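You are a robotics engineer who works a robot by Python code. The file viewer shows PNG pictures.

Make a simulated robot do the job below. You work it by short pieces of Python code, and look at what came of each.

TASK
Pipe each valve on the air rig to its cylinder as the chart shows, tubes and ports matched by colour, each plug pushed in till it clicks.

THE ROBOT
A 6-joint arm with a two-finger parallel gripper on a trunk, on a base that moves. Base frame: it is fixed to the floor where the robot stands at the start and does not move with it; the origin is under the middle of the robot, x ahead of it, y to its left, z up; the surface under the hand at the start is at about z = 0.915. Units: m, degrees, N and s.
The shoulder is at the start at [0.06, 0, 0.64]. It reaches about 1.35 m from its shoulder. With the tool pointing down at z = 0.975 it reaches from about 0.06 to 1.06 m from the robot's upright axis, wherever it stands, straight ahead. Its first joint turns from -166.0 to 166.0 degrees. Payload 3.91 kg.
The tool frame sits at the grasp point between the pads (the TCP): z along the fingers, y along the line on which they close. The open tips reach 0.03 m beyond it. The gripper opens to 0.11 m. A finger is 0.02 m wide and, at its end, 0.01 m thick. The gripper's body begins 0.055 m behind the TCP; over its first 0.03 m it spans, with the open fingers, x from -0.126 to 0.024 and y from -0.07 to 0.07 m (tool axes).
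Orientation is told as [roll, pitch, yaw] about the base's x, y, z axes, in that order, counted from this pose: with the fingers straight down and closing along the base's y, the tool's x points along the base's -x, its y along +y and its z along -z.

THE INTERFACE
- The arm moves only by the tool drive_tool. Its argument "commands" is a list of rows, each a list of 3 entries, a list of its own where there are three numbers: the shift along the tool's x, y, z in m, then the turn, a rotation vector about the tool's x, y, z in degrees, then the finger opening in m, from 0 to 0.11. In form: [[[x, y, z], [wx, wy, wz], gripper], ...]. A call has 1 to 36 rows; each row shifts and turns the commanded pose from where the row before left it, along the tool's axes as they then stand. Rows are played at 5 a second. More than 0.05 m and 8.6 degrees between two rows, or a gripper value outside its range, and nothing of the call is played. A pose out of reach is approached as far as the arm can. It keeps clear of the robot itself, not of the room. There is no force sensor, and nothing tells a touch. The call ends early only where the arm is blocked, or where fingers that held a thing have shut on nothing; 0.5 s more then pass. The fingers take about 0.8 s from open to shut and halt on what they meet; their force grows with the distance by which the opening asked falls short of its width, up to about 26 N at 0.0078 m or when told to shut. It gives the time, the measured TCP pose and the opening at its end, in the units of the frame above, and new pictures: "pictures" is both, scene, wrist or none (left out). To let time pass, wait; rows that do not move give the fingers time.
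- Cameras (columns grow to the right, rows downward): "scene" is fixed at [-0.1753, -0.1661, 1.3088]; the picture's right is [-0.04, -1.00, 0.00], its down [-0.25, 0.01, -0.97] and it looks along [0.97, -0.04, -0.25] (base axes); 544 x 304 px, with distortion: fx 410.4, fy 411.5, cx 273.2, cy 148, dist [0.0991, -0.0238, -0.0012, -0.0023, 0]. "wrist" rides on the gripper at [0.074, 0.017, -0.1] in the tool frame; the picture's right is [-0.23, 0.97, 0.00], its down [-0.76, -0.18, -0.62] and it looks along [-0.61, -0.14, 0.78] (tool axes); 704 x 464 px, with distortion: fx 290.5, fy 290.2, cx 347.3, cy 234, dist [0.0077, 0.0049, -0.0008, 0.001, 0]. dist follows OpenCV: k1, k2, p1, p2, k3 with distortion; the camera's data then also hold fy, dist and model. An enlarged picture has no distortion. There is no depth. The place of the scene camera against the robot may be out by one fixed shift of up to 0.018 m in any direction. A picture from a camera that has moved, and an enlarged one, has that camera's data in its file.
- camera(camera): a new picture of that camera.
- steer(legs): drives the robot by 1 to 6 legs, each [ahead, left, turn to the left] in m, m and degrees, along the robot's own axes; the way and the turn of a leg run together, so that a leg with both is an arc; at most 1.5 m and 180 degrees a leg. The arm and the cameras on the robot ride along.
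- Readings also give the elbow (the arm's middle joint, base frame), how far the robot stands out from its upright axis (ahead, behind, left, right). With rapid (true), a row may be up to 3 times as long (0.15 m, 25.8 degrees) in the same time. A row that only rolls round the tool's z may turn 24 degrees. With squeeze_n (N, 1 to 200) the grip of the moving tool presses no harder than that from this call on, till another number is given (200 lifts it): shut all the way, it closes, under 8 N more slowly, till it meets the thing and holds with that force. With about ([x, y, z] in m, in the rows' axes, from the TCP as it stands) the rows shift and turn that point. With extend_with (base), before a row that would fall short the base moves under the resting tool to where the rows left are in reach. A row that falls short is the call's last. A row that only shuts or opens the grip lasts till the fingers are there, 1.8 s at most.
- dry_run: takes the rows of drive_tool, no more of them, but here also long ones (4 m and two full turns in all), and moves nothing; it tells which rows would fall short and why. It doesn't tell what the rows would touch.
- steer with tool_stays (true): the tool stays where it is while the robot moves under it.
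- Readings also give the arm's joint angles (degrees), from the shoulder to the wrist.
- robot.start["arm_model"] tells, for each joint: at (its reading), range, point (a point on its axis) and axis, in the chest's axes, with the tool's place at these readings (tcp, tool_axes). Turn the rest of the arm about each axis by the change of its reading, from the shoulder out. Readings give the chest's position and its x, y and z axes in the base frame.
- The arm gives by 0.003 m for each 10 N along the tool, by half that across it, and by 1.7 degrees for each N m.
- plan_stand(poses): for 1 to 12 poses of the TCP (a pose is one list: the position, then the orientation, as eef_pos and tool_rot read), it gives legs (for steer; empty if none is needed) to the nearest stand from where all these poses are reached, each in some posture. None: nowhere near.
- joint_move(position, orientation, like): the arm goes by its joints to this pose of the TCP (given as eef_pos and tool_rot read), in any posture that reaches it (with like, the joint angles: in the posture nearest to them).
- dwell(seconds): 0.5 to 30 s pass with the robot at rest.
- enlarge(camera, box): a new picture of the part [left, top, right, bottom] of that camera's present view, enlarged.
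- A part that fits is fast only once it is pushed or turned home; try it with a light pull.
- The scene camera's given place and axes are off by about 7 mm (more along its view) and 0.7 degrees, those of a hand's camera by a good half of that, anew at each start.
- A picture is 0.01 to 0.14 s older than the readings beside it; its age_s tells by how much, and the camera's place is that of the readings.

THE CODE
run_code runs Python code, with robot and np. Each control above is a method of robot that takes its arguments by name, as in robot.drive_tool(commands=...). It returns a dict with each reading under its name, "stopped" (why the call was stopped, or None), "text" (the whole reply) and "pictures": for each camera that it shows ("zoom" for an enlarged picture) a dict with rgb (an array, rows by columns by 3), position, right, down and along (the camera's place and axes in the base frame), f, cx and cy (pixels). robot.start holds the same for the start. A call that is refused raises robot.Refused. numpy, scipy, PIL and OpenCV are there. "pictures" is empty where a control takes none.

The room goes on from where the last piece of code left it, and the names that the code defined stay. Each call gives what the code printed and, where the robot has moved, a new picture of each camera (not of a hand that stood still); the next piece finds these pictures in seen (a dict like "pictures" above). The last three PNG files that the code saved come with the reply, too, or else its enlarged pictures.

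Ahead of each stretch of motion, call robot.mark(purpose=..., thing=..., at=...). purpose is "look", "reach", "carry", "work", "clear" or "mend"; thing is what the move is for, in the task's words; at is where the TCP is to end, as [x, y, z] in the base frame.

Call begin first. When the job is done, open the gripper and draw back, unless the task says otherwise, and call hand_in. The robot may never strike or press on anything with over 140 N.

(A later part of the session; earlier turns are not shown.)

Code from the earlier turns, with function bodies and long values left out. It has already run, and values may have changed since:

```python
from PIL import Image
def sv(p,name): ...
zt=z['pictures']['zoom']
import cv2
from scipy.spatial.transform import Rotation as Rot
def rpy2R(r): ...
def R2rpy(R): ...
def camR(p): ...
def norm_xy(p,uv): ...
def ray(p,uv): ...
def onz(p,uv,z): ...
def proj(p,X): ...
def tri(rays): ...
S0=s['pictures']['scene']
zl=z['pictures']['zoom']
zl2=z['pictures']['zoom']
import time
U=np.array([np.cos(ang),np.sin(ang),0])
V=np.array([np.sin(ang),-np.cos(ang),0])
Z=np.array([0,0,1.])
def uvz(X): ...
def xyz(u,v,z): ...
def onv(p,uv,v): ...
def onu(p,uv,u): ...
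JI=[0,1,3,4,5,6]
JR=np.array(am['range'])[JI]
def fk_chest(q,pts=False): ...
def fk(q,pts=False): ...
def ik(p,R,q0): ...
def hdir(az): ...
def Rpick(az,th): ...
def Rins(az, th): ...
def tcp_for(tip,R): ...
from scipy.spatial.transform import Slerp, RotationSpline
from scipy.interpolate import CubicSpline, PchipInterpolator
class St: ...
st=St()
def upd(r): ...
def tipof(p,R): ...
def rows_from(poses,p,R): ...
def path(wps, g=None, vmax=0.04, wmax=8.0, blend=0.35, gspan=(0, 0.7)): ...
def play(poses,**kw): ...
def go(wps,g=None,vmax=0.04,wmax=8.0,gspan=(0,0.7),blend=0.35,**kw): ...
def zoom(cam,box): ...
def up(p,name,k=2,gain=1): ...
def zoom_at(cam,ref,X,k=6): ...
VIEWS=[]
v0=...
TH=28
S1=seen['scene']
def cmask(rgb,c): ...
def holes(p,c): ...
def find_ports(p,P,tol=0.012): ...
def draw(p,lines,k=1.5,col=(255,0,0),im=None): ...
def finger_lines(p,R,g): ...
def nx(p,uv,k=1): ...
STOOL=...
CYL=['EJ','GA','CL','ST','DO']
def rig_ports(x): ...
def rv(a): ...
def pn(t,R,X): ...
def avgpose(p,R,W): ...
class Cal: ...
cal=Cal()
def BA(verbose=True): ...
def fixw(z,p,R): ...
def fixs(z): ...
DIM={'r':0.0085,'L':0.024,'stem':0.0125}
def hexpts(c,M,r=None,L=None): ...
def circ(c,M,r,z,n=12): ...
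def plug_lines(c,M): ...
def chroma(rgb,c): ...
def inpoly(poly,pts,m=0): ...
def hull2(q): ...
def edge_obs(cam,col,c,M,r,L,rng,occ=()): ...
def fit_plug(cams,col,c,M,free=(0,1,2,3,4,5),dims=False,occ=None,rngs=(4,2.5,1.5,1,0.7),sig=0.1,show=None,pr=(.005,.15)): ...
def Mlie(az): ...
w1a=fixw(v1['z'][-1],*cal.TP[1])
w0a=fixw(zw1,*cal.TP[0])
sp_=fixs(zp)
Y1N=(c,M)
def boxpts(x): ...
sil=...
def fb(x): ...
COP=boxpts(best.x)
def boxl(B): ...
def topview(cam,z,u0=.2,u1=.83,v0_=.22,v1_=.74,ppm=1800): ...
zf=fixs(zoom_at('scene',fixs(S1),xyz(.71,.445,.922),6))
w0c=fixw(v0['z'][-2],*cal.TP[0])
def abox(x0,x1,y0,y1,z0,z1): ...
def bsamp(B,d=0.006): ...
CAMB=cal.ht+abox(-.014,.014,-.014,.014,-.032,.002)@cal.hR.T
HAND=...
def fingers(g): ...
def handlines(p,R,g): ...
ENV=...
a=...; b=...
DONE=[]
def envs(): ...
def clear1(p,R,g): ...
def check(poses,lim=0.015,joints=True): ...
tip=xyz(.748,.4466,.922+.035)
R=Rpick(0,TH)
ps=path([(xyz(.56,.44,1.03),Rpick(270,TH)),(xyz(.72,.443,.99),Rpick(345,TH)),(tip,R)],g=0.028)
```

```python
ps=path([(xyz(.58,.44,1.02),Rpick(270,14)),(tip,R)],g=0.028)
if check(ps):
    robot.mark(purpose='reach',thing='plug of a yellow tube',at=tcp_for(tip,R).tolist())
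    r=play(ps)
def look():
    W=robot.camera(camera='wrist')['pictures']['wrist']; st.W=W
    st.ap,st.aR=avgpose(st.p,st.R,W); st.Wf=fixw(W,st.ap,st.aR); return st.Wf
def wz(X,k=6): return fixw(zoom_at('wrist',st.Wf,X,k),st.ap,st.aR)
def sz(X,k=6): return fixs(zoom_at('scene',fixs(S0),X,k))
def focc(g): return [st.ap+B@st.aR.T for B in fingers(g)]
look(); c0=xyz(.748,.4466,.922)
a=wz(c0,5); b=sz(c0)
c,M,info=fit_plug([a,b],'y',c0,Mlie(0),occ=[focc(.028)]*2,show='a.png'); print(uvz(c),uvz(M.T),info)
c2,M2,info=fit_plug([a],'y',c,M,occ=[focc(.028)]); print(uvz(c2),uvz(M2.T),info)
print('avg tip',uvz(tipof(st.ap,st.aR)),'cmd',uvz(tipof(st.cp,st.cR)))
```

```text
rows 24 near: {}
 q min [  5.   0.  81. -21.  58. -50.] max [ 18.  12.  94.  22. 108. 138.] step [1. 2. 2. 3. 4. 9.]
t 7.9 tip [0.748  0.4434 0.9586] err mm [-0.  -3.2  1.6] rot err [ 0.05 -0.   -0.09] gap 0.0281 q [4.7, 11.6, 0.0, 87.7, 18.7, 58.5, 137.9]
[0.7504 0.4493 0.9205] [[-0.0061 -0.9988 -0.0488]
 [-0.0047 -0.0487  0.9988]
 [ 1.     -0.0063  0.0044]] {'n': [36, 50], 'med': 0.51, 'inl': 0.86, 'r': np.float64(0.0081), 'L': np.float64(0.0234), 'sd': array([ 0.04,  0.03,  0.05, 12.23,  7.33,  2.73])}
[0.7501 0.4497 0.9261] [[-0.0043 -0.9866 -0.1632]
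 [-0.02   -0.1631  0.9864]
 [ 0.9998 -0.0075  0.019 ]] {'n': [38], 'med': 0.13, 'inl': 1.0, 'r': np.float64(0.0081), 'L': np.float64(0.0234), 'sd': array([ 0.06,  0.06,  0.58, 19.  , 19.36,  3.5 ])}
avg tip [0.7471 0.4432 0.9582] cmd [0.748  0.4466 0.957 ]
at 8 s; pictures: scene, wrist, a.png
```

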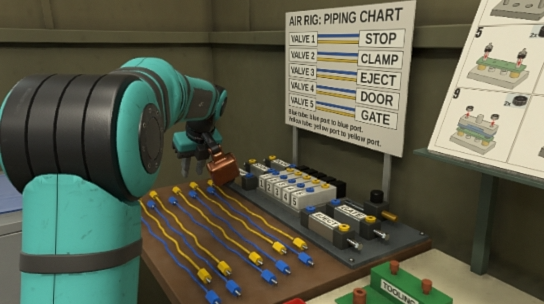

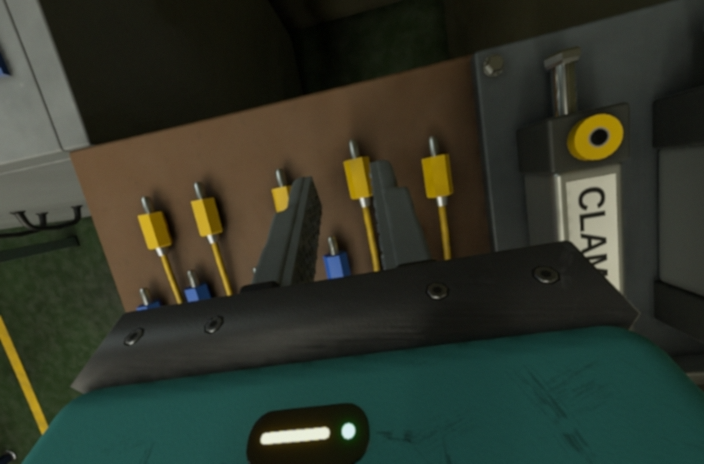

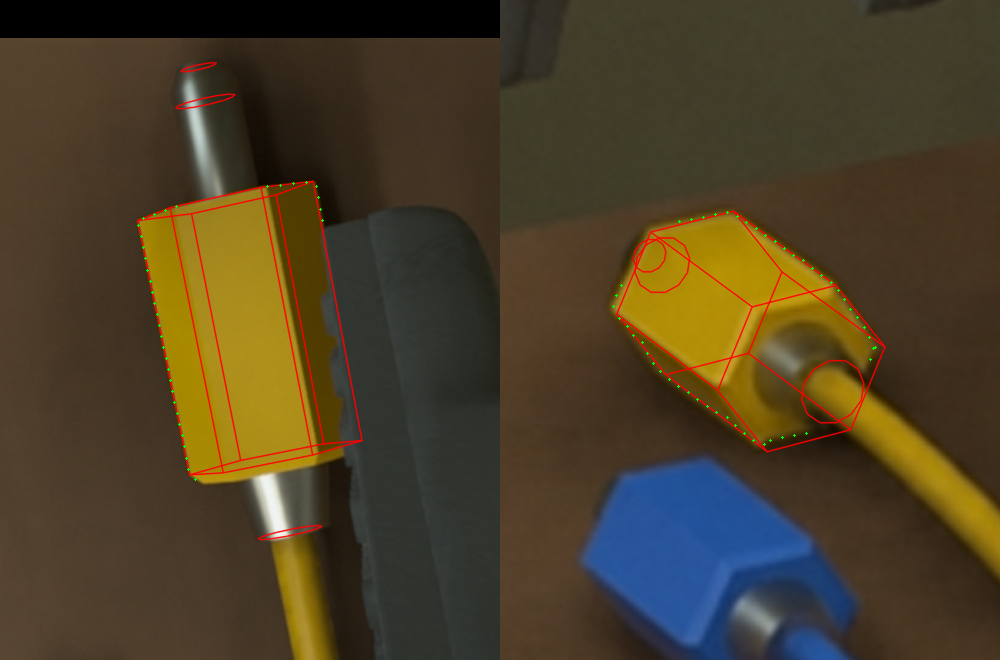

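```python
DIM.update(L=0.024,ch=0.0012,chr=0.0011)
def hexpts(c,M,r=None,L=None):
    r=r or DIM['r'];L=L or DIM['L']; a=np.arange(6)*np.pi/3
    return c+np.array([[rr*np.cos(t),rr*np.sin(t),z] for rr,z in ((r,-L/2+DIM['ch']),(r,L/2),(r-DIM['chr'],-L/2)) for t in a])@M.T
def addview(names,k=5,tol=0.004):
    obs={}
    for n in names:
        if n in obs: continue
        z=wz(xyz(*cal.P[n]),k)
        for kk,(uv,sz_) in find_ports(z,cal.P,tol).items():
            if kk not in DONE: obs[kk]=norm_xy(z,uv)[0]
    print('ports seen',{k_:((pn(st.Wf['position'],camR(st.Wf),xyz(*cal.P[k_]))-o)*np.linalg.norm(xyz(*cal.P[k_])-st.Wf['position'])*1000).round(2) for k_,o in obs.items()})
    if obs: VIEWS.append({'p':st.p.copy(),'R':st.R.copy(),'full':st.W,'obs':obs})
    return obs
addview(['CLy']); BA()
aF,bF=a,b
for ch,chr_ in ((.001,.001),(.0012,.0012),(.0015,.0012),(.0015,.0016)):
    DIM.update(ch=ch,chr=chr_)
    c_,M_,info=fit_plug([fixw(w1a,*cal.TP[1]),fixs(sp_),fixw(w0a,*cal.TP[0])],'y',*Y1N,dims=True); print(ch,chr_,uvz(c_),info)
    c_,M_,info=fit_plug([fixw(aF,*cal.TP[2]),fixs(bF)],'y',c,M,dims=True,occ=[focc(.028)]*2); print('   ',uvz(c_),info)
print(uvz(tipof(*cal.TP[2])))
zt2=sz(tipof(st.ap,st.aR),6); Image.fromarray(draw(zt2,finger_lines(*cal.TP[2],.029),2)).save('b.png')
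zt3=sz(st.ap+st.aR@[-.04,0,-.06],3); Image.fromarray(draw(zt3,handlines(*cal.TP[2],.029),2)).save('c.png')
```

```text
ports seen {'CLy': array([-3.35,  2.75])}
HE [-0.995   0.5267 -3.4843] [-0.2774 -0.2356 -0.1944] sd [0.41   0.4038 0.5546] [0.1394 0.1353 0.1048]
SC [ 6.0157 -4.4614 -5.3724] [ 0.2247  0.4197 -0.1455] pad 0.0009243069298536445
rig [ 0.0083  0.5145  0.6003  0.9782  0.964   0.0349  0.0439  0.1019  0.1289 -0.0437  0.0679] dev [ 0.2178 -0.0985  0.2752 -0.1404  0.2425  0.1484  0.0156  0.0409  0.2345  0.0497] sd [1.8959 0.6201 0.5928 0.7047 0.701 ]
{'prior': (0.42, 0.9), 'pose': (0.43, 1.1), 'fing': (0.47, 1.3), 'scene': (0.24, 0.7), 'stool': (0.59, 1.4), 'wrist': (0.13, 0.3)}
0.001 0.001 [0.3395 0.4936 0.9216] {'n': [57, 55, 59], 'med': 0.36, 'inl': 1.0, 'r': np.float64(0.00809), 'L': np.float64(0.02399), 'sd': array([0.03, 0.02, 0.03, 7.43, 4.77, 1.81, 0.01, 0.06])}
    [0.7492 0.4492 0.922 ] {'n': [35, 49], 'med': 0.43, 'inl': 0.89, 'r': np.float64(0.00803), 'L': np.float64(0.02511), 'sd': array([ 0.12,  0.06,  0.05, 15.6 , 10.07,  2.87,  0.04,  0.25])}
0.0012 0.0012 [0.3396 0.4936 0.9217] {'n': [56, 55, 58], 'med': 0.35, 'inl': 1.0, 'r': np.float64(0.0081), 'L': np.float64(0.02408), 'sd': array([0.03, 0.02, 0.03, 7.39, 4.74, 1.84, 0.01, 0.06])}
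    [0.749  0.4492 0.922 ] {'n': [35, 48], 'med': 0.44, 'inl': 0.88, 'r': np.float64(0.008), 'L': np.float64(0.02551), 'sd': array([ 0.13,  0.06,  0.06, 16.34, 10.5 ,  3.02,  0.04,  0.27])}
0.0015 0.0012 [0.3396 0.4936 0.9217] {'n': [55, 55, 60], 'med': 0.41, 'inl': 1.0, 'r': np.float64(0.0081), 'L': np.float64(0.02415), 'sd': array([0.03, 0.02, 0.03, 7.35, 4.92, 1.87, 0.01, 0.06])}
    [0.7488 0.4492 0.922 ] {'n': [35, 49], 'med': 0.47, 'inl': 0.87, 'r': np.float64(0.00799), 'L': np.float64(0.0259), 'sd': array([ 0.13,  0.06,  0.06, 15.82, 10.57,  3.15,  0.04,  0.27])}
0.0015 0.0016 [0.3397 0.4936 0.9217] {'n': [60, 55, 62], 'med': 0.35, 'inl': 1.0, 'r': np.float64(0.0081), 'L': np.float64(0.02434), 'sd': array([0.03, 0.02, 0.03, 7.24, 4.74, 1.83, 0.01, 0.06])}
    [0.7494 0.4493 0.9219] {'n': [37, 50], 'med': 0.45, 'inl': 0.85, 'r': np.float64(0.0081), 'L': np.float64(0.02474), 'sd': array([ 0.06,  0.04,  0.05, 16.76, 10.49,  2.53,  0.03,  0.15])}
[0.747  0.443  0.9581]
at 8 s; pictures: b.png, c.png
```

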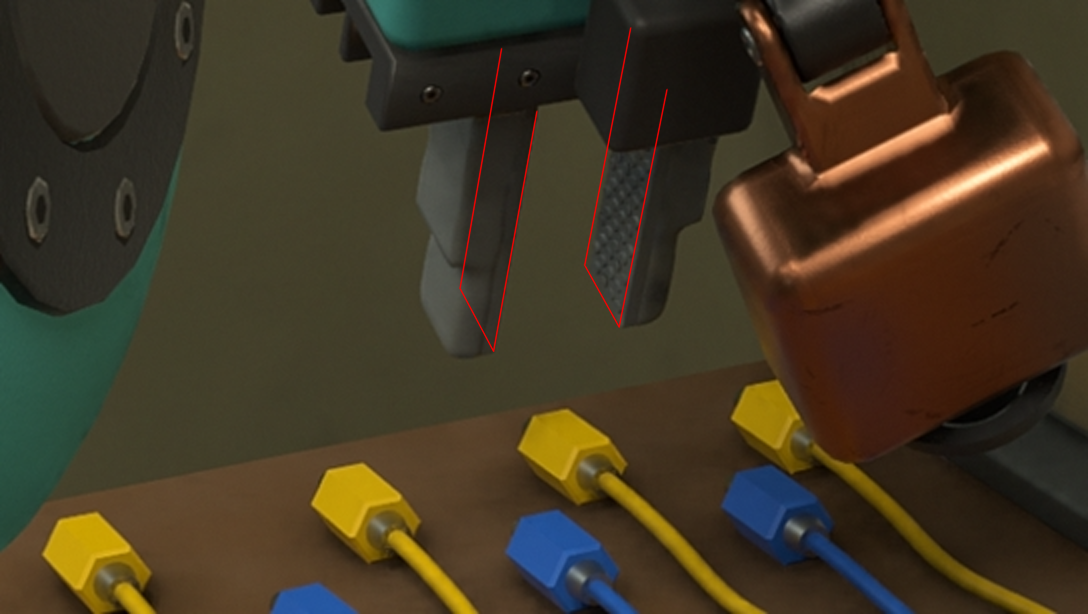

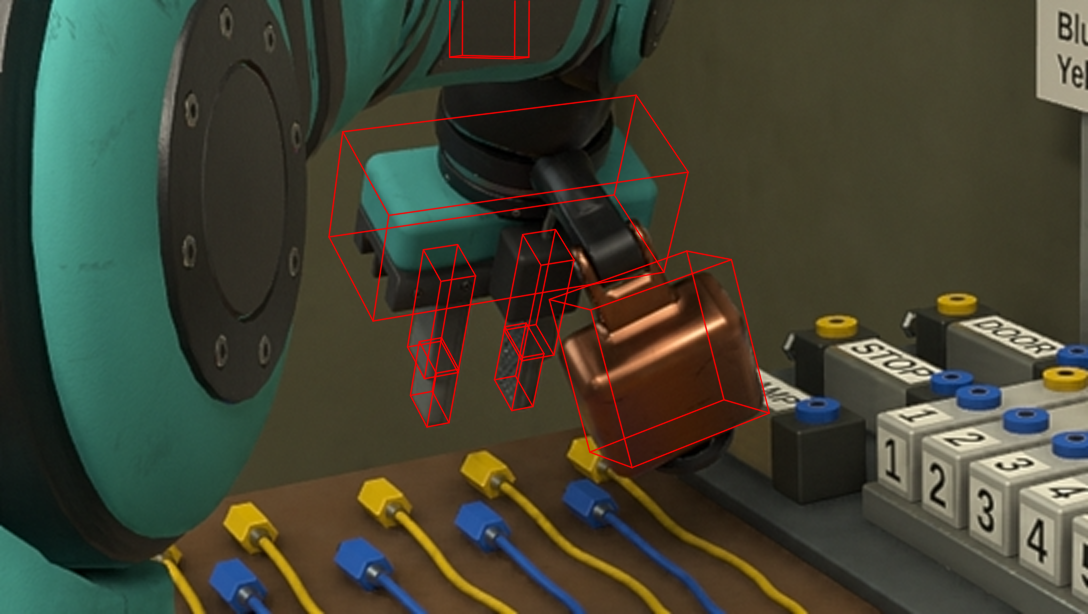

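```python
DIM.update(ch=.001,chr=.0011)
ez=(COP[1]-COP[0]); ez/=np.linalg.norm(ez); fc=COP[[1,3,5,7]].mean(0); ex=(COP[5]-COP[1]); ex/=np.linalg.norm(ex)
HAND['copper']=np.vstack([bsamp(COP),circ(fc,np.array([ex,np.cross(ez,ex),ez]).T,.018,.006,20)])
HAND['box2']=bsamp(abox(-.05,-.024,-.003,.033,-.09,-.053))
STOOL+= [(2,(-.01,.0147,.03),nx(zt2,(622,327),2)),(2,(-.01,-.0147,.03),nx(zt2,(492,349),2)),(2,(.01,.0147,.03),nx(zt2,(588,268),2))]
BA(False)
st.ap,st.aR=cal.TP[2]
c,M,info=fit_plug([fixw(aF,*cal.TP[2]),fixs(bF)],'y',c,M,occ=[focc(.028)]*2); print(uvz(c),uvz(M[:,2]),info)
def sync(): st.cp,st.cR=st.ap.copy(),st.aR.copy()
sync()
tip=c.copy(); tip[2]=0.9207; R=Rpick(0,TH)
ps=path([(tip+Z*.014,R),(tip,R)],vmax=.015)
check(ps)
robot.mark(purpose='reach',thing='plug of a yellow tube',at=tcp_for(tip,R).tolist())
r=play(ps); look(); print('avg tip',uvz(tipof(st.ap,st.aR)))
a=wz(c,5); b=sz(c)
c,M,info=fit_plug([a,b],'y',c,M,occ=[focc(.028)]*2,show='a.png'); print(uvz(c),uvz(M[:,2]),info)
Image.fromarray(draw(b,finger_lines(st.ap,st.aR,.029),2)).save('b.png')
```

```text
[0.7497 0.4493 0.9219] [ 1.     -0.0061 -0.0051] {'n': [37, 49], 'med': 0.5, 'inl': 0.91, 'r': np.float64(0.0081), 'L': np.float64(0.024), 'sd': array([ 0.04,  0.03,  0.05, 12.93,  8.3 ,  2.51])}
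rows 4 near: {'fing/table': (1.0, 3)}
 q min [  5.  12.  88.  19.  55. 136.] max [  5.  13.  90.  19.  58. 138.] step [0. 1. 1. 0. 1. 1.]
t 9.1 tip [0.7482 0.4489 0.9219] err mm [-1.5 -0.4  1.2] rot err [0.01 0.   0.18] gap 0.0281 q [5.1, 12.4, 0.0, 90.4, 19.4, 55.0, 136.6]
avg tip [0.7486 0.4498 0.921 ]
[0.7501 0.449  0.922 ] [ 0.9998 -0.015  -0.0131] {'n': [31, 30], 'med': 0.43, 'inl': 0.87, 'r': np.float64(0.0081), 'L': np.float64(0.024), 'sd': array([ 0.04,  0.03,  0.09, 15.32, 13.96,  3.13])}
at 9 s; pictures: scene, wrist, a.png, b.png
```

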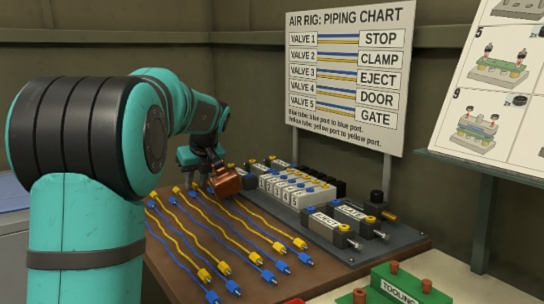

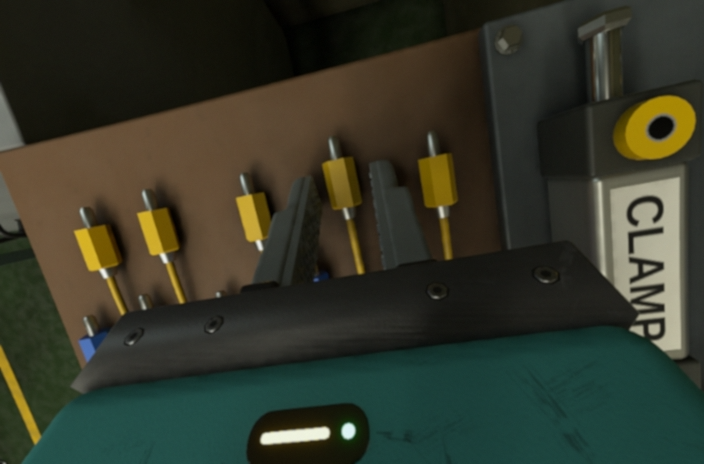

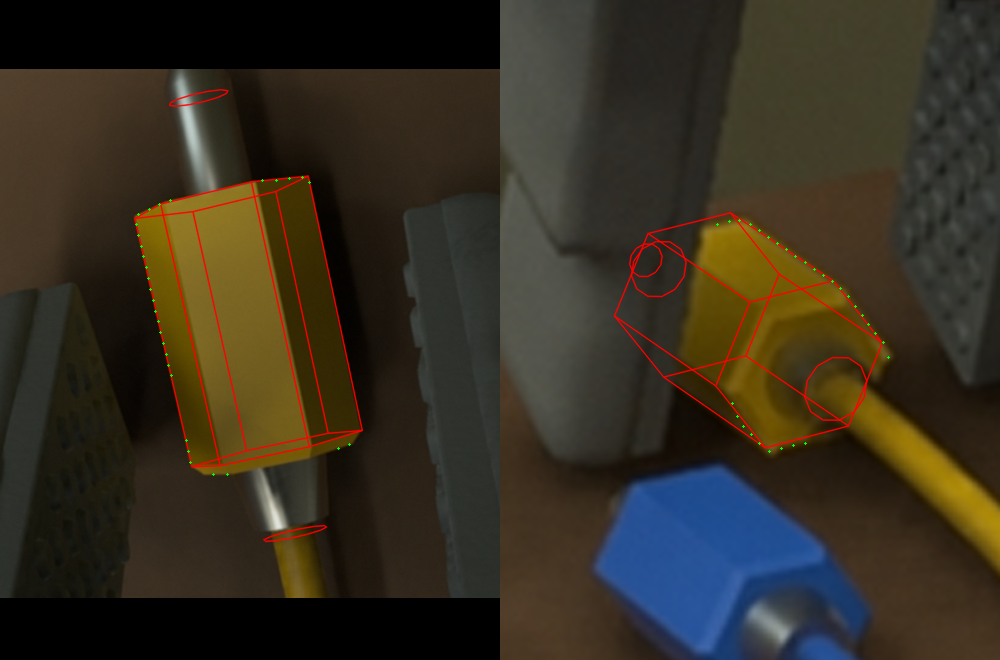

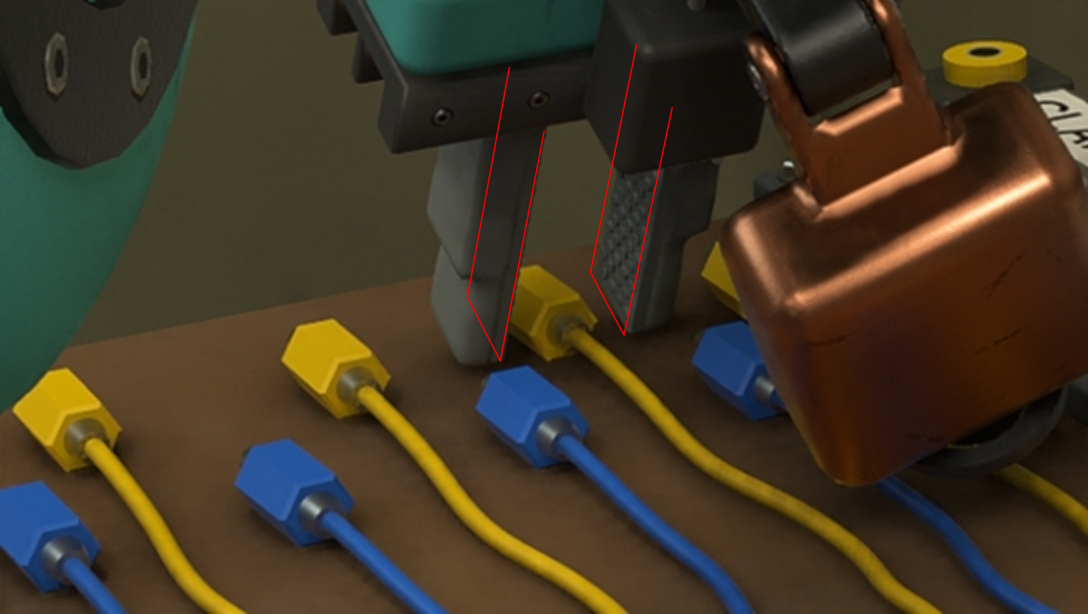

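```python
def grip(g,**kw): return play([(st.cp,st.cR,g)],**kw)
r=grip(0.0); look()
a=wz(c,5); b=sz(c)
c,M,info=fit_plug([a,b],'y',c,M,occ=[focc(r['finger_gap']+.001)]*2,show='a.png'); print(uvz(c),uvz(M.T),info)
st.hc=st.aR.T@(c-st.ap); st.hM=st.aR.T@M; print(st.hc,st.hM[:,2])
```

```text
t 9.6 tip [0.7482 0.449  0.9217] err mm [-1.6 -0.3  1. ] rot err [-0.04  0.    0.26] gap 0.0144 q [5.1, 12.5, 0.0, 90.4, 19.4, 55.1, 136.6]
[0.7504 0.4506 0.9226] [[-0.0233 -0.9987 -0.0445]
 [-0.158  -0.0403  0.9866]
 [ 0.9872 -0.0301  0.1569]] {'n': [9, 9], 'med': 0.45, 'inl': 0.94, 'r': np.float64(0.0081), 'L': np.float64(0.024), 'sd': array([ 0.09,  0.1 ,  0.1 , 36.15, 12.54, 10.45])}
[0.0026 0.0006 0.0293] [ 0.9451 -0.0346  0.3248]
at 10 s; pictures: scene, wrist, a.png
```

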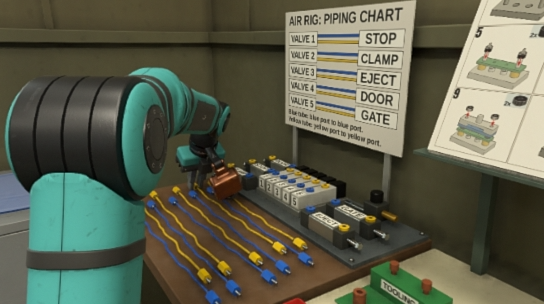

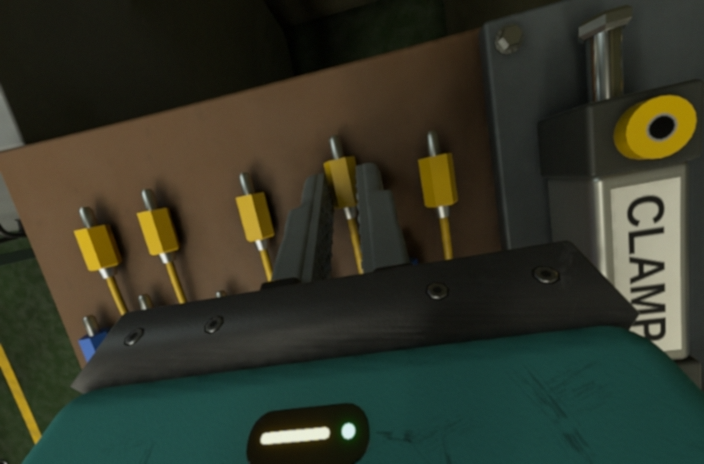

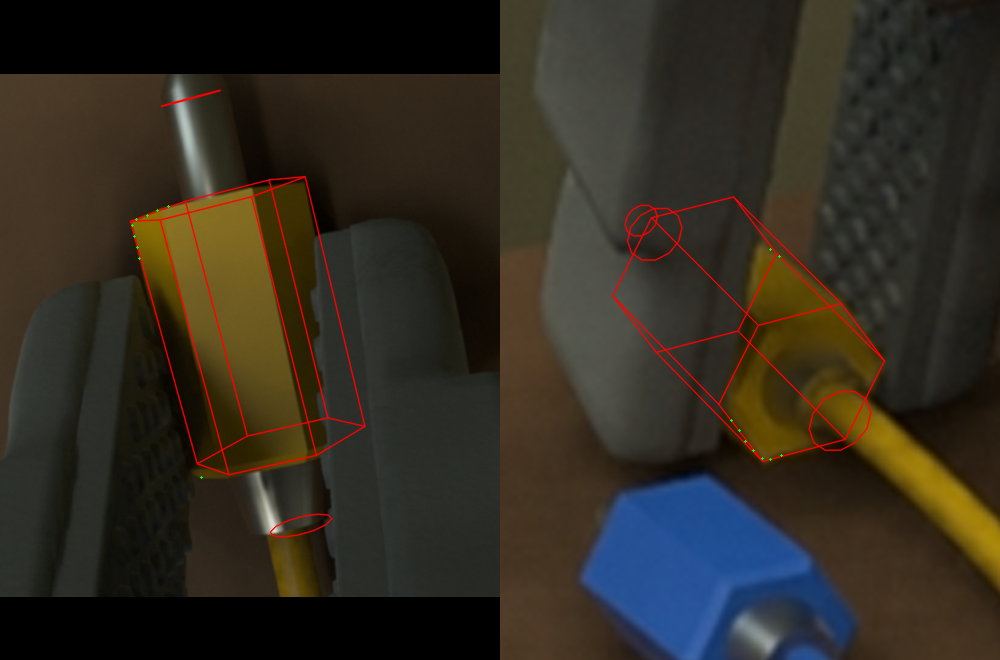

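```python
cw=xyz(.7501,.4498,.922); st.hc=st.aR.T@(cw-st.ap); st.hc[1]=0; st.hM=Rpick(0,TH).T@Mlie(0); print(st.hc,st.hM[:,2])
def mixR(A,B,f): return Slerp([0,1],Rot.from_matrix([A,B]))(f).as_matrix()
sync(); t0=tipof(st.cp,st.cR); Ri=Rins(105,TH)
wp=[(t0+xyz(-.012,0,.04),mixR(st.cR,Ri,.08)),(xyz(.62,.51,1.04),mixR(st.cR,Ri,.62))]
ps=path(wp)
if check(ps):
    robot.mark(purpose='carry',thing='yellow tube plug to valve 5 yellow port',at=tcp_for(xyz(*cal.P['V5y'])+Z*.012,Ri).tolist())
    r=play(ps); look()
    up(sz(xyz(.48,.48,.98),2.2),'a.png')
```

```text
[0.002  0.     0.0296] [ 0.8829 -0.      0.4695]
rows 10 near: {'fing/table': (9.7, 0)}
 q min [  0.  11.  80. -32.  55. 109.] max [  5.  13.  90.  19.  81. 137.] step [1. 1. 3. 6. 6. 4.]
t 12.1 tip [0.6207 0.5091 1.04  ] err mm [ 0.7 -0.9  0. ] rot err [-0.26 -0.   -0.14] gap 0.0144 q [0.2, 10.3, 0.0, 81.7, -31.7, 80.8, 108.7]
at 12 s; pictures: scene, wrist, a.png
```

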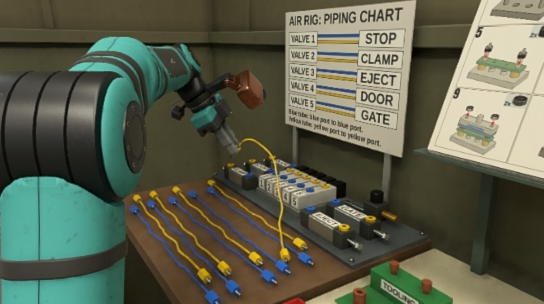

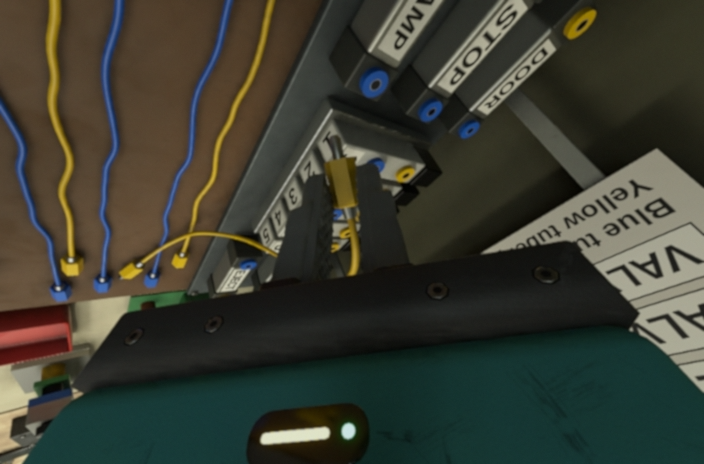

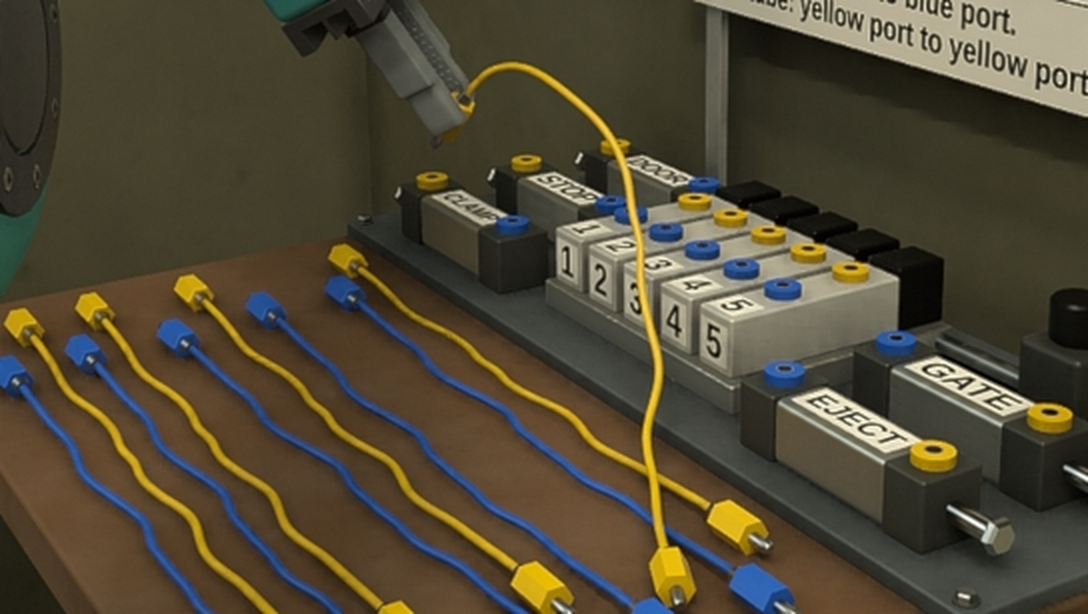

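```python
addview(['CLb','STb','DOb','DOy','V1y']); BA(); st.ap,st.aR=cal.TP[-1]; st.Wf=fixw(st.W,st.ap,st.aR)
zA=sz(xyz(.48,.48,.98),2.2)
zB=fixw(zoom('wrist',[100,130,400,330]),st.ap,st.aR); up(zB,'b.png',2,1.6)
zC=sz(xyz(.32,.44,.925),6); up(zC,'c.png')
```

```text
ports seen {'CLb': array([ 0.91, -0.08]), 'STb': array([0.44, 0.04]), 'DOb': array([ 0.45, -0.26]), 'V1y': array([0.26, 0.01])}
HE [-1.1935  0.6307 -3.3579] [-0.2386 -0.1952 -0.1855] sd [0.3351 0.3467 0.4483] [0.1088 0.1109 0.0941]
SC [ 5.4604 -4.2216 -4.961 ] [ 0.2072  0.4413 -0.1423] pad 0.0008789281568408812
rig [ 0.0078  0.5145  0.6002  0.9781  0.9639  0.0349  0.0439  0.1019  0.1288 -0.0438  0.068 ] dev [ 0.0926 -0.0076  0.1196 -0.0663  0.0449  0.0172  0.0607  0.0471  0.1066  0.0096] sd [1.7122 0.4096 0.4192 0.4963 0.525 ]
{'prior': (0.38, 0.8), 'pose': (0.48, 1.1), 'fing': (0.48, 1.3), 'scene': (0.27, 0.7), 'stool': (0.5, 1.4), 'wrist': (0.15, 0.4)}
at 12 s; pictures: b.png, c.png
```

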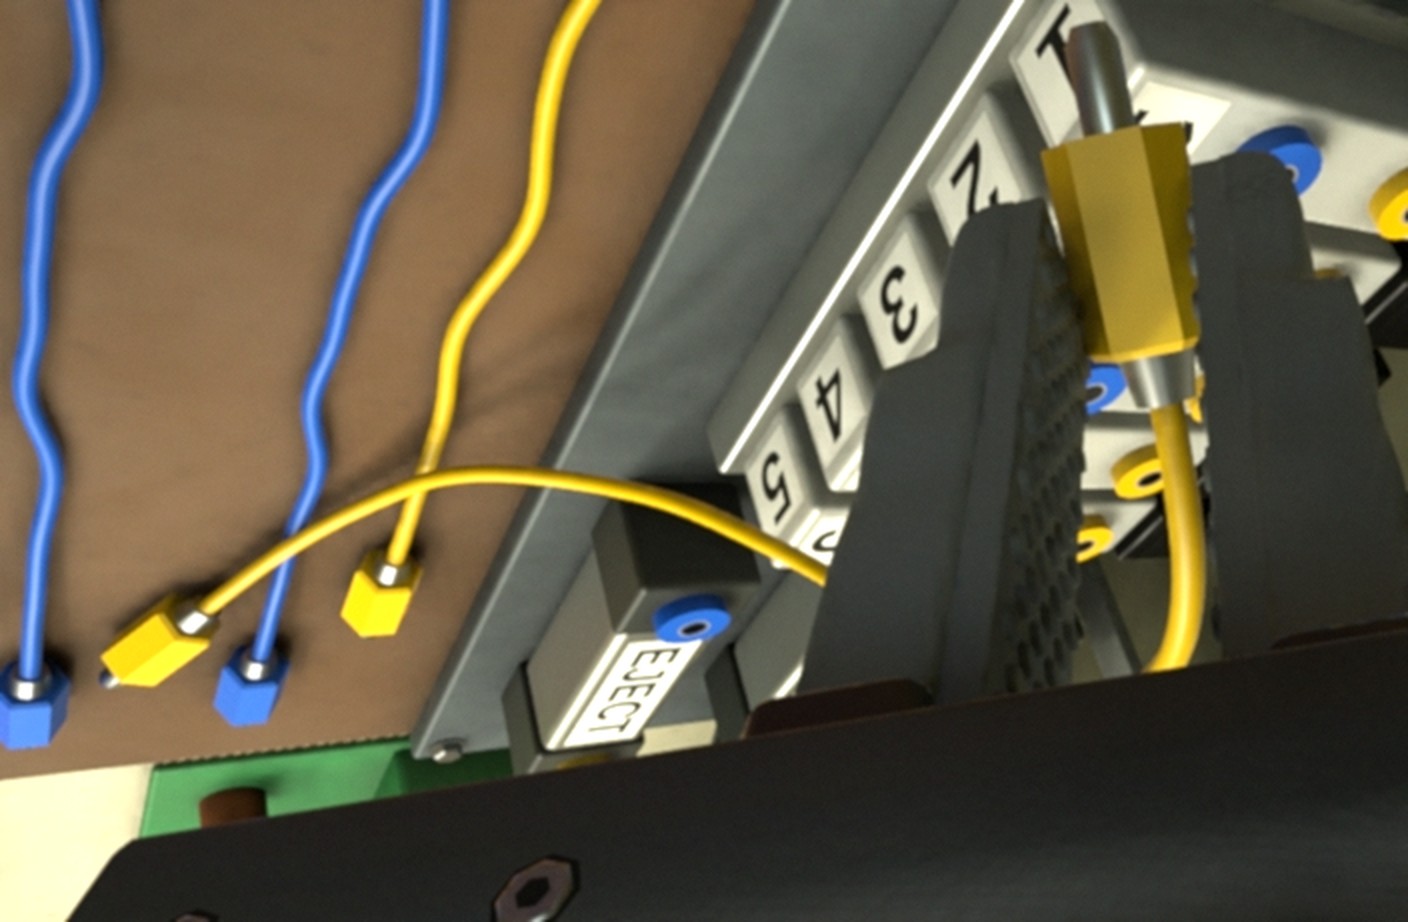

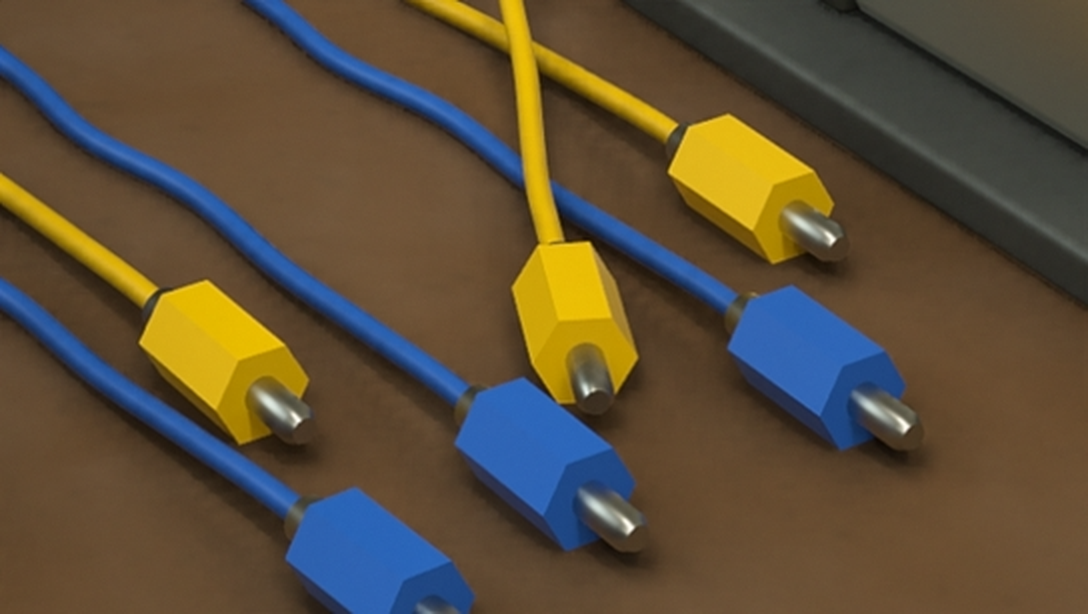

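```python
cs=np.array([(661,546),(657,520),(650,470),(648,430),(657,385),(658,360),(648,315),(640,270),(635,215),(624,165),(605,130),(570,96),(535,72),(510,66),(485,73),(471,91)])/2
cw_=np.array([(207,610),(250,578),(300,542),(360,508),(420,484),(480,473),(540,477),(620,490),(700,514),(770,547),(824,577)])/2
def dens(P,n=200):
    d=np.r_[0,np.cumsum(np.linalg.norm(np.diff(P,axis=0),axis=1))]; return CubicSpline(d,P)(np.linspace(0,d[-1],n))
RS=[ray(zA,q) for q in dens(cs)]
for q in cw_:
    rw=ray(zB,q); T=[tri([rw,a_]) for a_ in RS]; e=np.array([t[1][0] for t in T])
    ks=[k for k in range(len(e)) if e[k]<0.001 and e[k]<=e[max(k-1,0)] and e[k]<=e[min(k+1,len(e)-1)]]
    print([(k,uvz(T[k][0]).round(3)) for k in ks])
c0=tri([ray(zC,(287,160)),ray(zB,(79,321))])[0]
cN,MN,info=fit_plug([zC,zB],'y',c0,Mlie(205),show='a.png'); print(uvz(cN),uvz(MN.T),info)
import shutil,os; print(shutil.which('gcc'),os.cpu_count())
```

```text
[(0, array([0.339, 0.454, 0.924]))]
[(5, array([0.352, 0.461, 0.923]))]
[(11, array([0.367, 0.47 , 0.922]))]
[(20, array([0.386, 0.481, 0.924]))]
[(29, array([0.402, 0.49 , 0.928]))]
[(39, array([0.417, 0.5  , 0.935]))]
[(49, array([0.427, 0.51 , 0.943]))]
[(62, array([0.441, 0.522, 0.955]))]
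[(81, array([0.461, 0.529, 0.975]))]
[(96, array([0.476, 0.534, 0.992]))]
[(107, array([0.486, 0.539, 1.005]))]
[0.3199 0.4457 0.9218] [[-0.4443  0.8957  0.0165]
 [ 0.0058 -0.0156  0.9999]
 [-0.8958 -0.4444 -0.0017]] {'n': [52, 50], 'med': 0.38, 'inl': 0.85, 'r': np.float64(0.0081), 'L': np.float64(0.024), 'sd': array([0.07, 0.02, 0.04, 7.28, 4.22, 2.58])}
None 2
at 12 s; pictures: a.png
```

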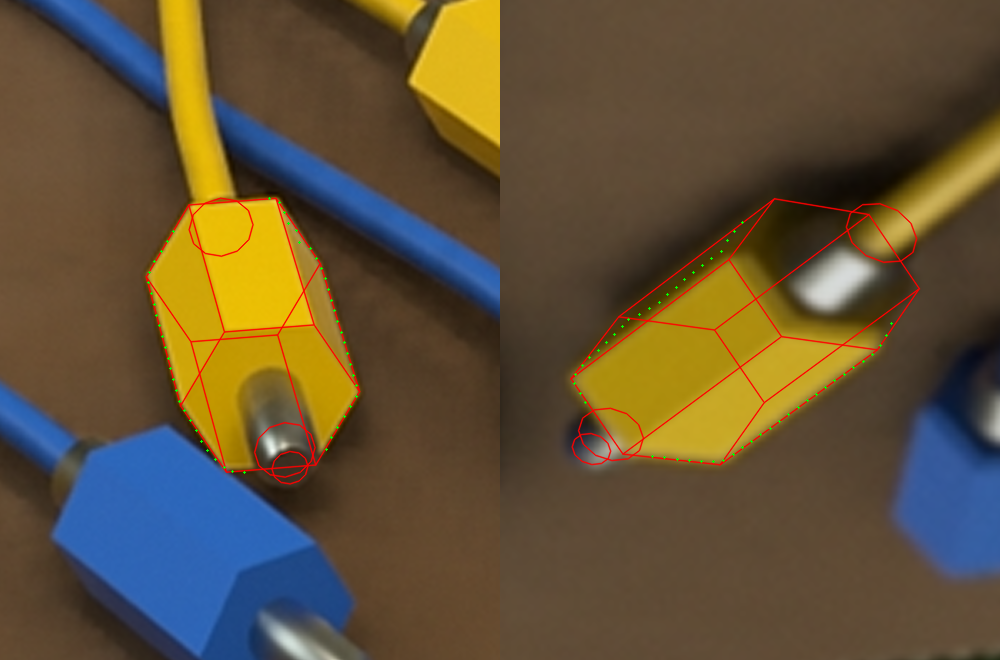

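```python
NS=19; LT=0.372; ls=LT/NS
def sdf_box(Q,lo,hi):
    d=np.maximum(lo-Q,Q-hi); sg=np.where(Q>(lo+hi)/2,1.,-1.); o=np.clip(d,0,None); n=np.linalg.norm(o,axis=1)
    g=o*sg/np.maximum(n,1e-12)[:,None]; ins=n<=0; k=d.argmax(1)
    g[ins,k[ins]]=sg[ins,k[ins]]
    return np.where(ins,d.max(1),n),g
BUV=np.array([U,V,Z])
class Rod:
    # nodes 0,1: held plug (centre side, ferrule); last two: ferrule and front of the other plug. Forces in units of tube weight per metre.
    def __init__(s,X,lam=.08,mp=.3,mu=.4):
        s.X=np.array(X,float); s.lam,s.mp,s.mu=lam,mp,mu; n=len(X)
        s.l=np.r_[.031,np.full(NS,ls),.031]; s.w=np.full(n,ls); s.w[-2]=ls/2+mp*.35; s.w[-1]=mp*.65
        s.rad=np.full(n,.002); s.rad[-2:]=.007; s.fn=np.zeros(n)
        D=np.zeros((n-2,n))
        for i in range(1,n-1):
            k=np.sqrt(lam**3/(ls*(.5 if i in(1,n-2) else 1)))
            D[i-1,i-1]=k/s.l[i-1];D[i-1,i]=-k/s.l[i-1]-k/s.l[i];D[i-1,i+1]=k/s.l[i]
        s.K=D.T@D; s.K3=np.kron(s.K,np.eye(3))
    def eg(s,X,X0,H=False):
        n=len(X); ks=3e4; kc=1500.
        g=s.K@X; E=.5*np.sum(X*g)+s.w@X[:,2]; g[:,2]+=s.w
        e=np.diff(X,axis=0); L=np.linalg.norm(e,axis=1); t=e/L[:,None]; f=ks*(L-s.l); E+=.5*f@(L-s.l)
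        g[1:]+=f[:,None]*t; g[:-1]-=f[:,None]*t
        Hd=np.zeros((n,3,3))
        for b in s.boxes:
            d,nr=sdf_box(X,b[0],b[1]); p=np.clip(s.rad-d,0,None); E+=.5*kc*p@p; g-=kc*p[:,None]*nr
            if H: Hd+=kc*(p>0)[:,None,None]*nr[:,:,None]*nr[:,None,:]
        dx=(X-X0)*[1,1,0]; m=np.sqrt((dx**2).sum(1)+1e-8); k=s.mu*s.fn/m; E+=s.mu*s.fn@m; g+=k[:,None]*dx
        E+=.5*.02*np.sum((X-X0)**2); g+=.02*(X-X0)
        if not H: return E
        Hd+=k[:,None,None]*np.diag([1,1,0.])+.02*np.eye(3); A=s.K3.copy().reshape(n,3,n,3); I=np.arange(n)
        tt=t[:,:,None]*t[:,None,:]; B=ks*tt+(f/L)[:,None,None]*(np.eye(3)-tt)
        Hd[1:]+=B;Hd[:-1]+=B; A[I,:,I,:]+=Hd; A[I[1:],:,I[:-1],:]-=B; A[I[:-1],:,I[1:],:]-=B
        return E,g,A.reshape(3*n,3*n)
    def step(s,end0,end1=None,its=25):
        s.boxes=[(np.array(ENV[k][0::2])-[0,0,.2],np.array(ENV[k][1::2])) for k in ['table','plate','valves']+CYL]+[(np.array([.298,.718,1.06]),np.array([.73,.9,1.38]))]
        X0=s.X.copy(); X=s.X.copy(); n=len(X); fr=slice(6,3*n if end1 is None else 3*n-6)
        X[:2]=end0
        if end1 is not None: X[-2:]=end1[::-1]
        for it in range(its):
            E,g,A=s.eg(X,X0,True); A=A[fr,fr]; g=g.ravel()[fr]; sh=0
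            while True:
                try: c_=cho_factor(A+sh*np.eye(len(g)),check_finite=False); break
                except Exception: sh=max(sh*5,.3)
            d=np.zeros(3*n); d[fr]=-cho_solve(c_,g,check_finite=False); d=d.reshape(n,3); a=min(1,.01/max(np.abs(d).max(),1e-9))
            while a>1e-3 and s.eg(X+a*d,X0)>E: a/=2
            X=X+a*d
            if np.abs(d).max()<2e-5: break
        s.X=X; fn=np.zeros(n)
        for b in s.boxes: fn+=1500*np.clip(s.rad-sdf_box(X,*b)[0],0,None)
        s.fn=np.minimum(fn,s.mp+.3)
from scipy.linalg import cho_factor,cho_solve
def held_end(p,R):
    c=p+R@np.array([.001,0,.0296]); a=R@st.hM[:,2]; return uvz(np.array([c+a*.012,c-a*.019]))
def port_end(k): q=cal.P[k]; return np.array([q,q+[0,0,.031]])
def sub(poses,n=8):
    out=[]
    for (p0,Ra,*_),(p1,Rb,*_) in zip(poses[:-1],poses[1:]):
        sl=Slerp([0,1],Rot.from_matrix([Ra,Rb])); fs=np.arange(1,n+1)/n
        out+=[(p0+(p1-p0)*f,R_) for f,R_ in zip(fs,sl(fs).as_matrix())]
    return out
def newrod(e,**k):
    d=(e[1]-e[0])/.031; d[2]=0; r_=Rod(e[0]+np.outer(np.r_[0,.031+ls*np.arange(NS+1),.062+LT],d),**k); r_.step(e); r_.step(e); return r_
ps1=[(tcp_for(t0,Rpick(0,TH)),Rpick(0,TH),0)]+ps; E1=[held_end(*a) for a in sub(ps1,5)]
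obs3=np.array([[.339,.454,.924],[.367,.47,.922],[.402,.49,.928],[.427,.51,.943],[.461,.529,.975],[.486,.539,1.005]])
tt=time.time(); SIM={}
for lam in (.05,.065,.08):
  for mp in (.1,.3):
    for mu in (.15,.4):
        rd=newrod(held_end(*ps1[0][:2]),lam=lam,mp=mp,mu=mu)
        for e in E1+[E1[-1]]*2: rd.step(e)
        D=dens(rd.X); e3=[np.linalg.norm(D-o,axis=1).min() for o in obs3]; q=proj(zA,D@BUV); e2=[np.linalg.norm(q-o,axis=1).min() for o in cs]
        a=rd.X[-1]-rd.X[-2]; SIM[(lam,mp,mu)]=rd
        print(lam,mp,mu,'plug',(rd.X[-2]+a*.61).round(3),'az',round(np.degrees(np.arctan2(a[1],a[0]))%360),'pitch',round(np.degrees(np.arcsin(a[2]/.031))),'e3',round(np.mean(e3)*1000,1),'e2',round(np.mean(e2),1),round(time.time()-tt,1))
```

```text
0.05 0.1 0.15 plug [0.327 0.451 0.922] az 172 pitch 0 e3 51.2 e2 35.5 1.4
0.05 0.1 0.4 plug [0.334 0.451 0.922] az 177 pitch 0 e3 52.2 e2 36.8 2.7
0.05 0.3 0.15 plug [0.331 0.45  0.922] az 174 pitch 0 e3 52.1 e2 35.3 4.0
0.05 0.3 0.4 plug [0.336 0.45  0.922] az 179 pitch 0 e3 52.4 e2 36.8 5.2
0.065 0.1 0.15 plug [0.315 0.441 0.922] az 194 pitch 0 e3 31.8 e2 22.1 6.2
0.065 0.1 0.4 plug [0.327 0.454 0.922] az 164 pitch 0 e3 47.9 e2 32.9 7.2
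0.065 0.3 0.15 plug [0.32  0.447 0.922] az 180 pitch 0 e3 38.5 e2 25.5 8.2
0.065 0.3 0.4 plug [0.331 0.45  0.922] az 170 pitch 0 e3 48.4 e2 32.1 9.3
0.08 0.1 0.15 plug [0.31  0.434 0.923] az 208 pitch 3 e3 15.9 e2 11.8 10.1
0.08 0.1 0.4 plug [0.318 0.439 0.923] az 204 pitch 2 e3 20.2 e2 11.4 11.0
0.08 0.3 0.15 plug [0.309 0.439 0.922] az 205 pitch 0 e3 15.5 e2 10.6 11.9
0.08 0.3 0.4 plug [0.324 0.446 0.922] az 181 pitch 0 e3 32.1 e2 19.4 12.7
at 12 s; pictures: none, as the robot has not moved
```

```python
class Rod2(Rod):
    gj=0.8
    def __init__(s,X,**k):
        super().__init__(X,**k); s.th=0.; s.m0=None; s.m1=None
    def transport(s,t):
        m=s.m0.copy(); T=t.tolist(); x,y,z=m
        for (a,b,c),(d,e,f) in zip(T[:-1],T[1:]):
            k=(x*d+y*e+z*f)/(1+a*d+b*e+c*f); x-=k*(a+d);y-=k*(b+e);z-=k*(c+f)
        return np.array([x,y,z])
    def twist(s,X):
        e=np.diff(X,axis=0); L=np.linalg.norm(e,axis=1); t=e/L[:,None]; m=s.transport(t)
        m1=s.m1-(s.m1@t[-1])/(1+s.t1@t[-1])*(s.t1+t[-1])
        a=np.arctan2(np.dot(np.cross(m,m1),t[-1]),m@m1); a=s.th+(a-s.th+np.pi)%(2*np.pi)-np.pi
        return a,t,L,m
    def eg(s,X,X0,H=False):
        a,t,L,_=s.twist(X); k=s.gj*s.lam**3/LT
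        if not H: return super().eg(X,X0)+.5*k*a*a
        E,g,A=super().eg(X,X0,True); kb=2*np.cross(t[:-1],t[1:])/(1+(t[:-1]*t[1:]).sum(1))[:,None]
        ge=np.zeros_like(t); ge[:-1]+=kb/2; ge[1:]+=kb/2; ge/=L[:,None]; G=np.zeros_like(X); G[1:]+=ge; G[:-1]-=ge
        return E+.5*k*a*a,g+k*a*G,A+k*np.outer(G.ravel(),G.ravel())
    def step2(s,e0,e1=None):
        s.m0=e0[1]
        if s.m1 is None:
            t=np.diff(s.X,axis=0); t/=np.linalg.norm(t,axis=1)[:,None]; s.m1=s.transport(t); s.t1=t[-1]
        if e1 is not None: s.m1=e1[1]; s.t1=(e1[0][0]-e1[0][1])/.031
        s.step(e0[0],None if e1 is None else e1[0])
        a,t,L,m=s.twist(s.X)
        if e1 is None: lim=s.fn[-2:].sum()*.004/(s.gj*s.lam**3/LT); a=np.clip(a,-lim,lim)
        s.th=a; s.t1=t[-1]; s.m1=rv(t[-1]*a)@m
    def plug(s):
        a=s.X[-1]-s.X[-2]; return (s.X[-2]+a*.61).round(3),round(np.degrees(np.arctan2(a[1],a[0]))%360),round(np.degrees(np.arcsin(np.clip(a[2]/.031,-1,1)))),round(np.degrees(s.th))
def hend(p,R): return held_end(p,R),uvz(R[:,1])
def newrod(e,**k):
    d=(e[0][1]-e[0][0])/.031; d[2]=0; r_=Rod2(e[0][0]+np.outer(np.r_[0,.031+ls*np.arange(NS+1),.062+LT],d),**k); r_.step2(e); r_.step2(e); return r_
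E1=[hend(*a) for a in sub(ps1,8)]
tt=time.time(); SIM={}
for lam in (.08,.09,.10):
  for mp in (.15,.4):
    for mu in (.15,.35):
      for gj in (.7,):
        Rod2.gj=gj
        rd=newrod(hend(*ps1[0][:2]),lam=lam,mp=mp,mu=mu)
        for e in E1+[E1[-1]]*4: rd.step2(e)
        D=dens(rd.X); e3=[np.linalg.norm(D-o,axis=1).min() for o in obs3]; q=proj(zA,D@BUV); e2=[np.linalg.norm(q-o,axis=1).min() for o in cs]
        SIM[(lam,mp,mu,gj)]=rd
        print(lam,mp,mu,gj,rd.plug(),'e3',round(np.mean(e3)*1000,1),'e2',round(np.mean(e2),1),round(time.time()-tt,1))
Image.fromarray(draw(zA,[r_.X@BUV for r_ in SIM.values()],2)).save('a.png')
```

```text
0.08 0.15 0.15 0.7 (array([0.309, 0.436, 0.922]), 209, 0, 0) e3 15.0 e2 10.8 1.4
0.08 0.15 0.35 0.7 (array([0.318, 0.437, 0.922]), 207, 0, -10) e3 18.3 e2 10.2 2.9
0.08 0.4 0.15 0.7 (array([0.31 , 0.441, 0.922]), 204, 0, -3) e3 15.7 e2 10.4 4.3
0.08 0.4 0.35 0.7 (array([0.323, 0.447, 0.922]), 177, 0, -17) e3 33.6 e2 21.2 5.5
0.09 0.15 0.15 0.7 (array([0.31 , 0.435, 0.922]), 214, 0, -2) e3 6.5 e2 4.8 6.4
0.09 0.15 0.35 0.7 (array([0.311, 0.434, 0.922]), 214, 0, -3) e3 6.5 e2 4.7 7.9
0.09 0.4 0.15 0.7 (array([0.309, 0.441, 0.922]), 211, 0, -3) e3 8.3 e2 5.0 9.1
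0.09 0.4 0.35 0.7 (array([0.322, 0.436, 0.922]), 213, 0, -12) e3 11.6 e2 3.4 10.5
0.1 0.15 0.15 0.7 (array([0.308, 0.436, 0.922]), 216, 0, -1) e3 5.9 e2 3.7 11.4
0.1 0.15 0.35 0.7 (array([0.312, 0.434, 0.922]), 217, 0, -4) e3 4.6 e2 3.1 12.6
0.1 0.4 0.15 0.7 (array([0.309, 0.441, 0.922]), 215, 0, -3) e3 7.9 e2 5.1 13.6
0.1 0.4 0.35 0.7 (array([0.314, 0.437, 0.922]), 215, 0, -6) e3 4.7 e2 3.1 14.8
at 12 s; pictures: a.png
```

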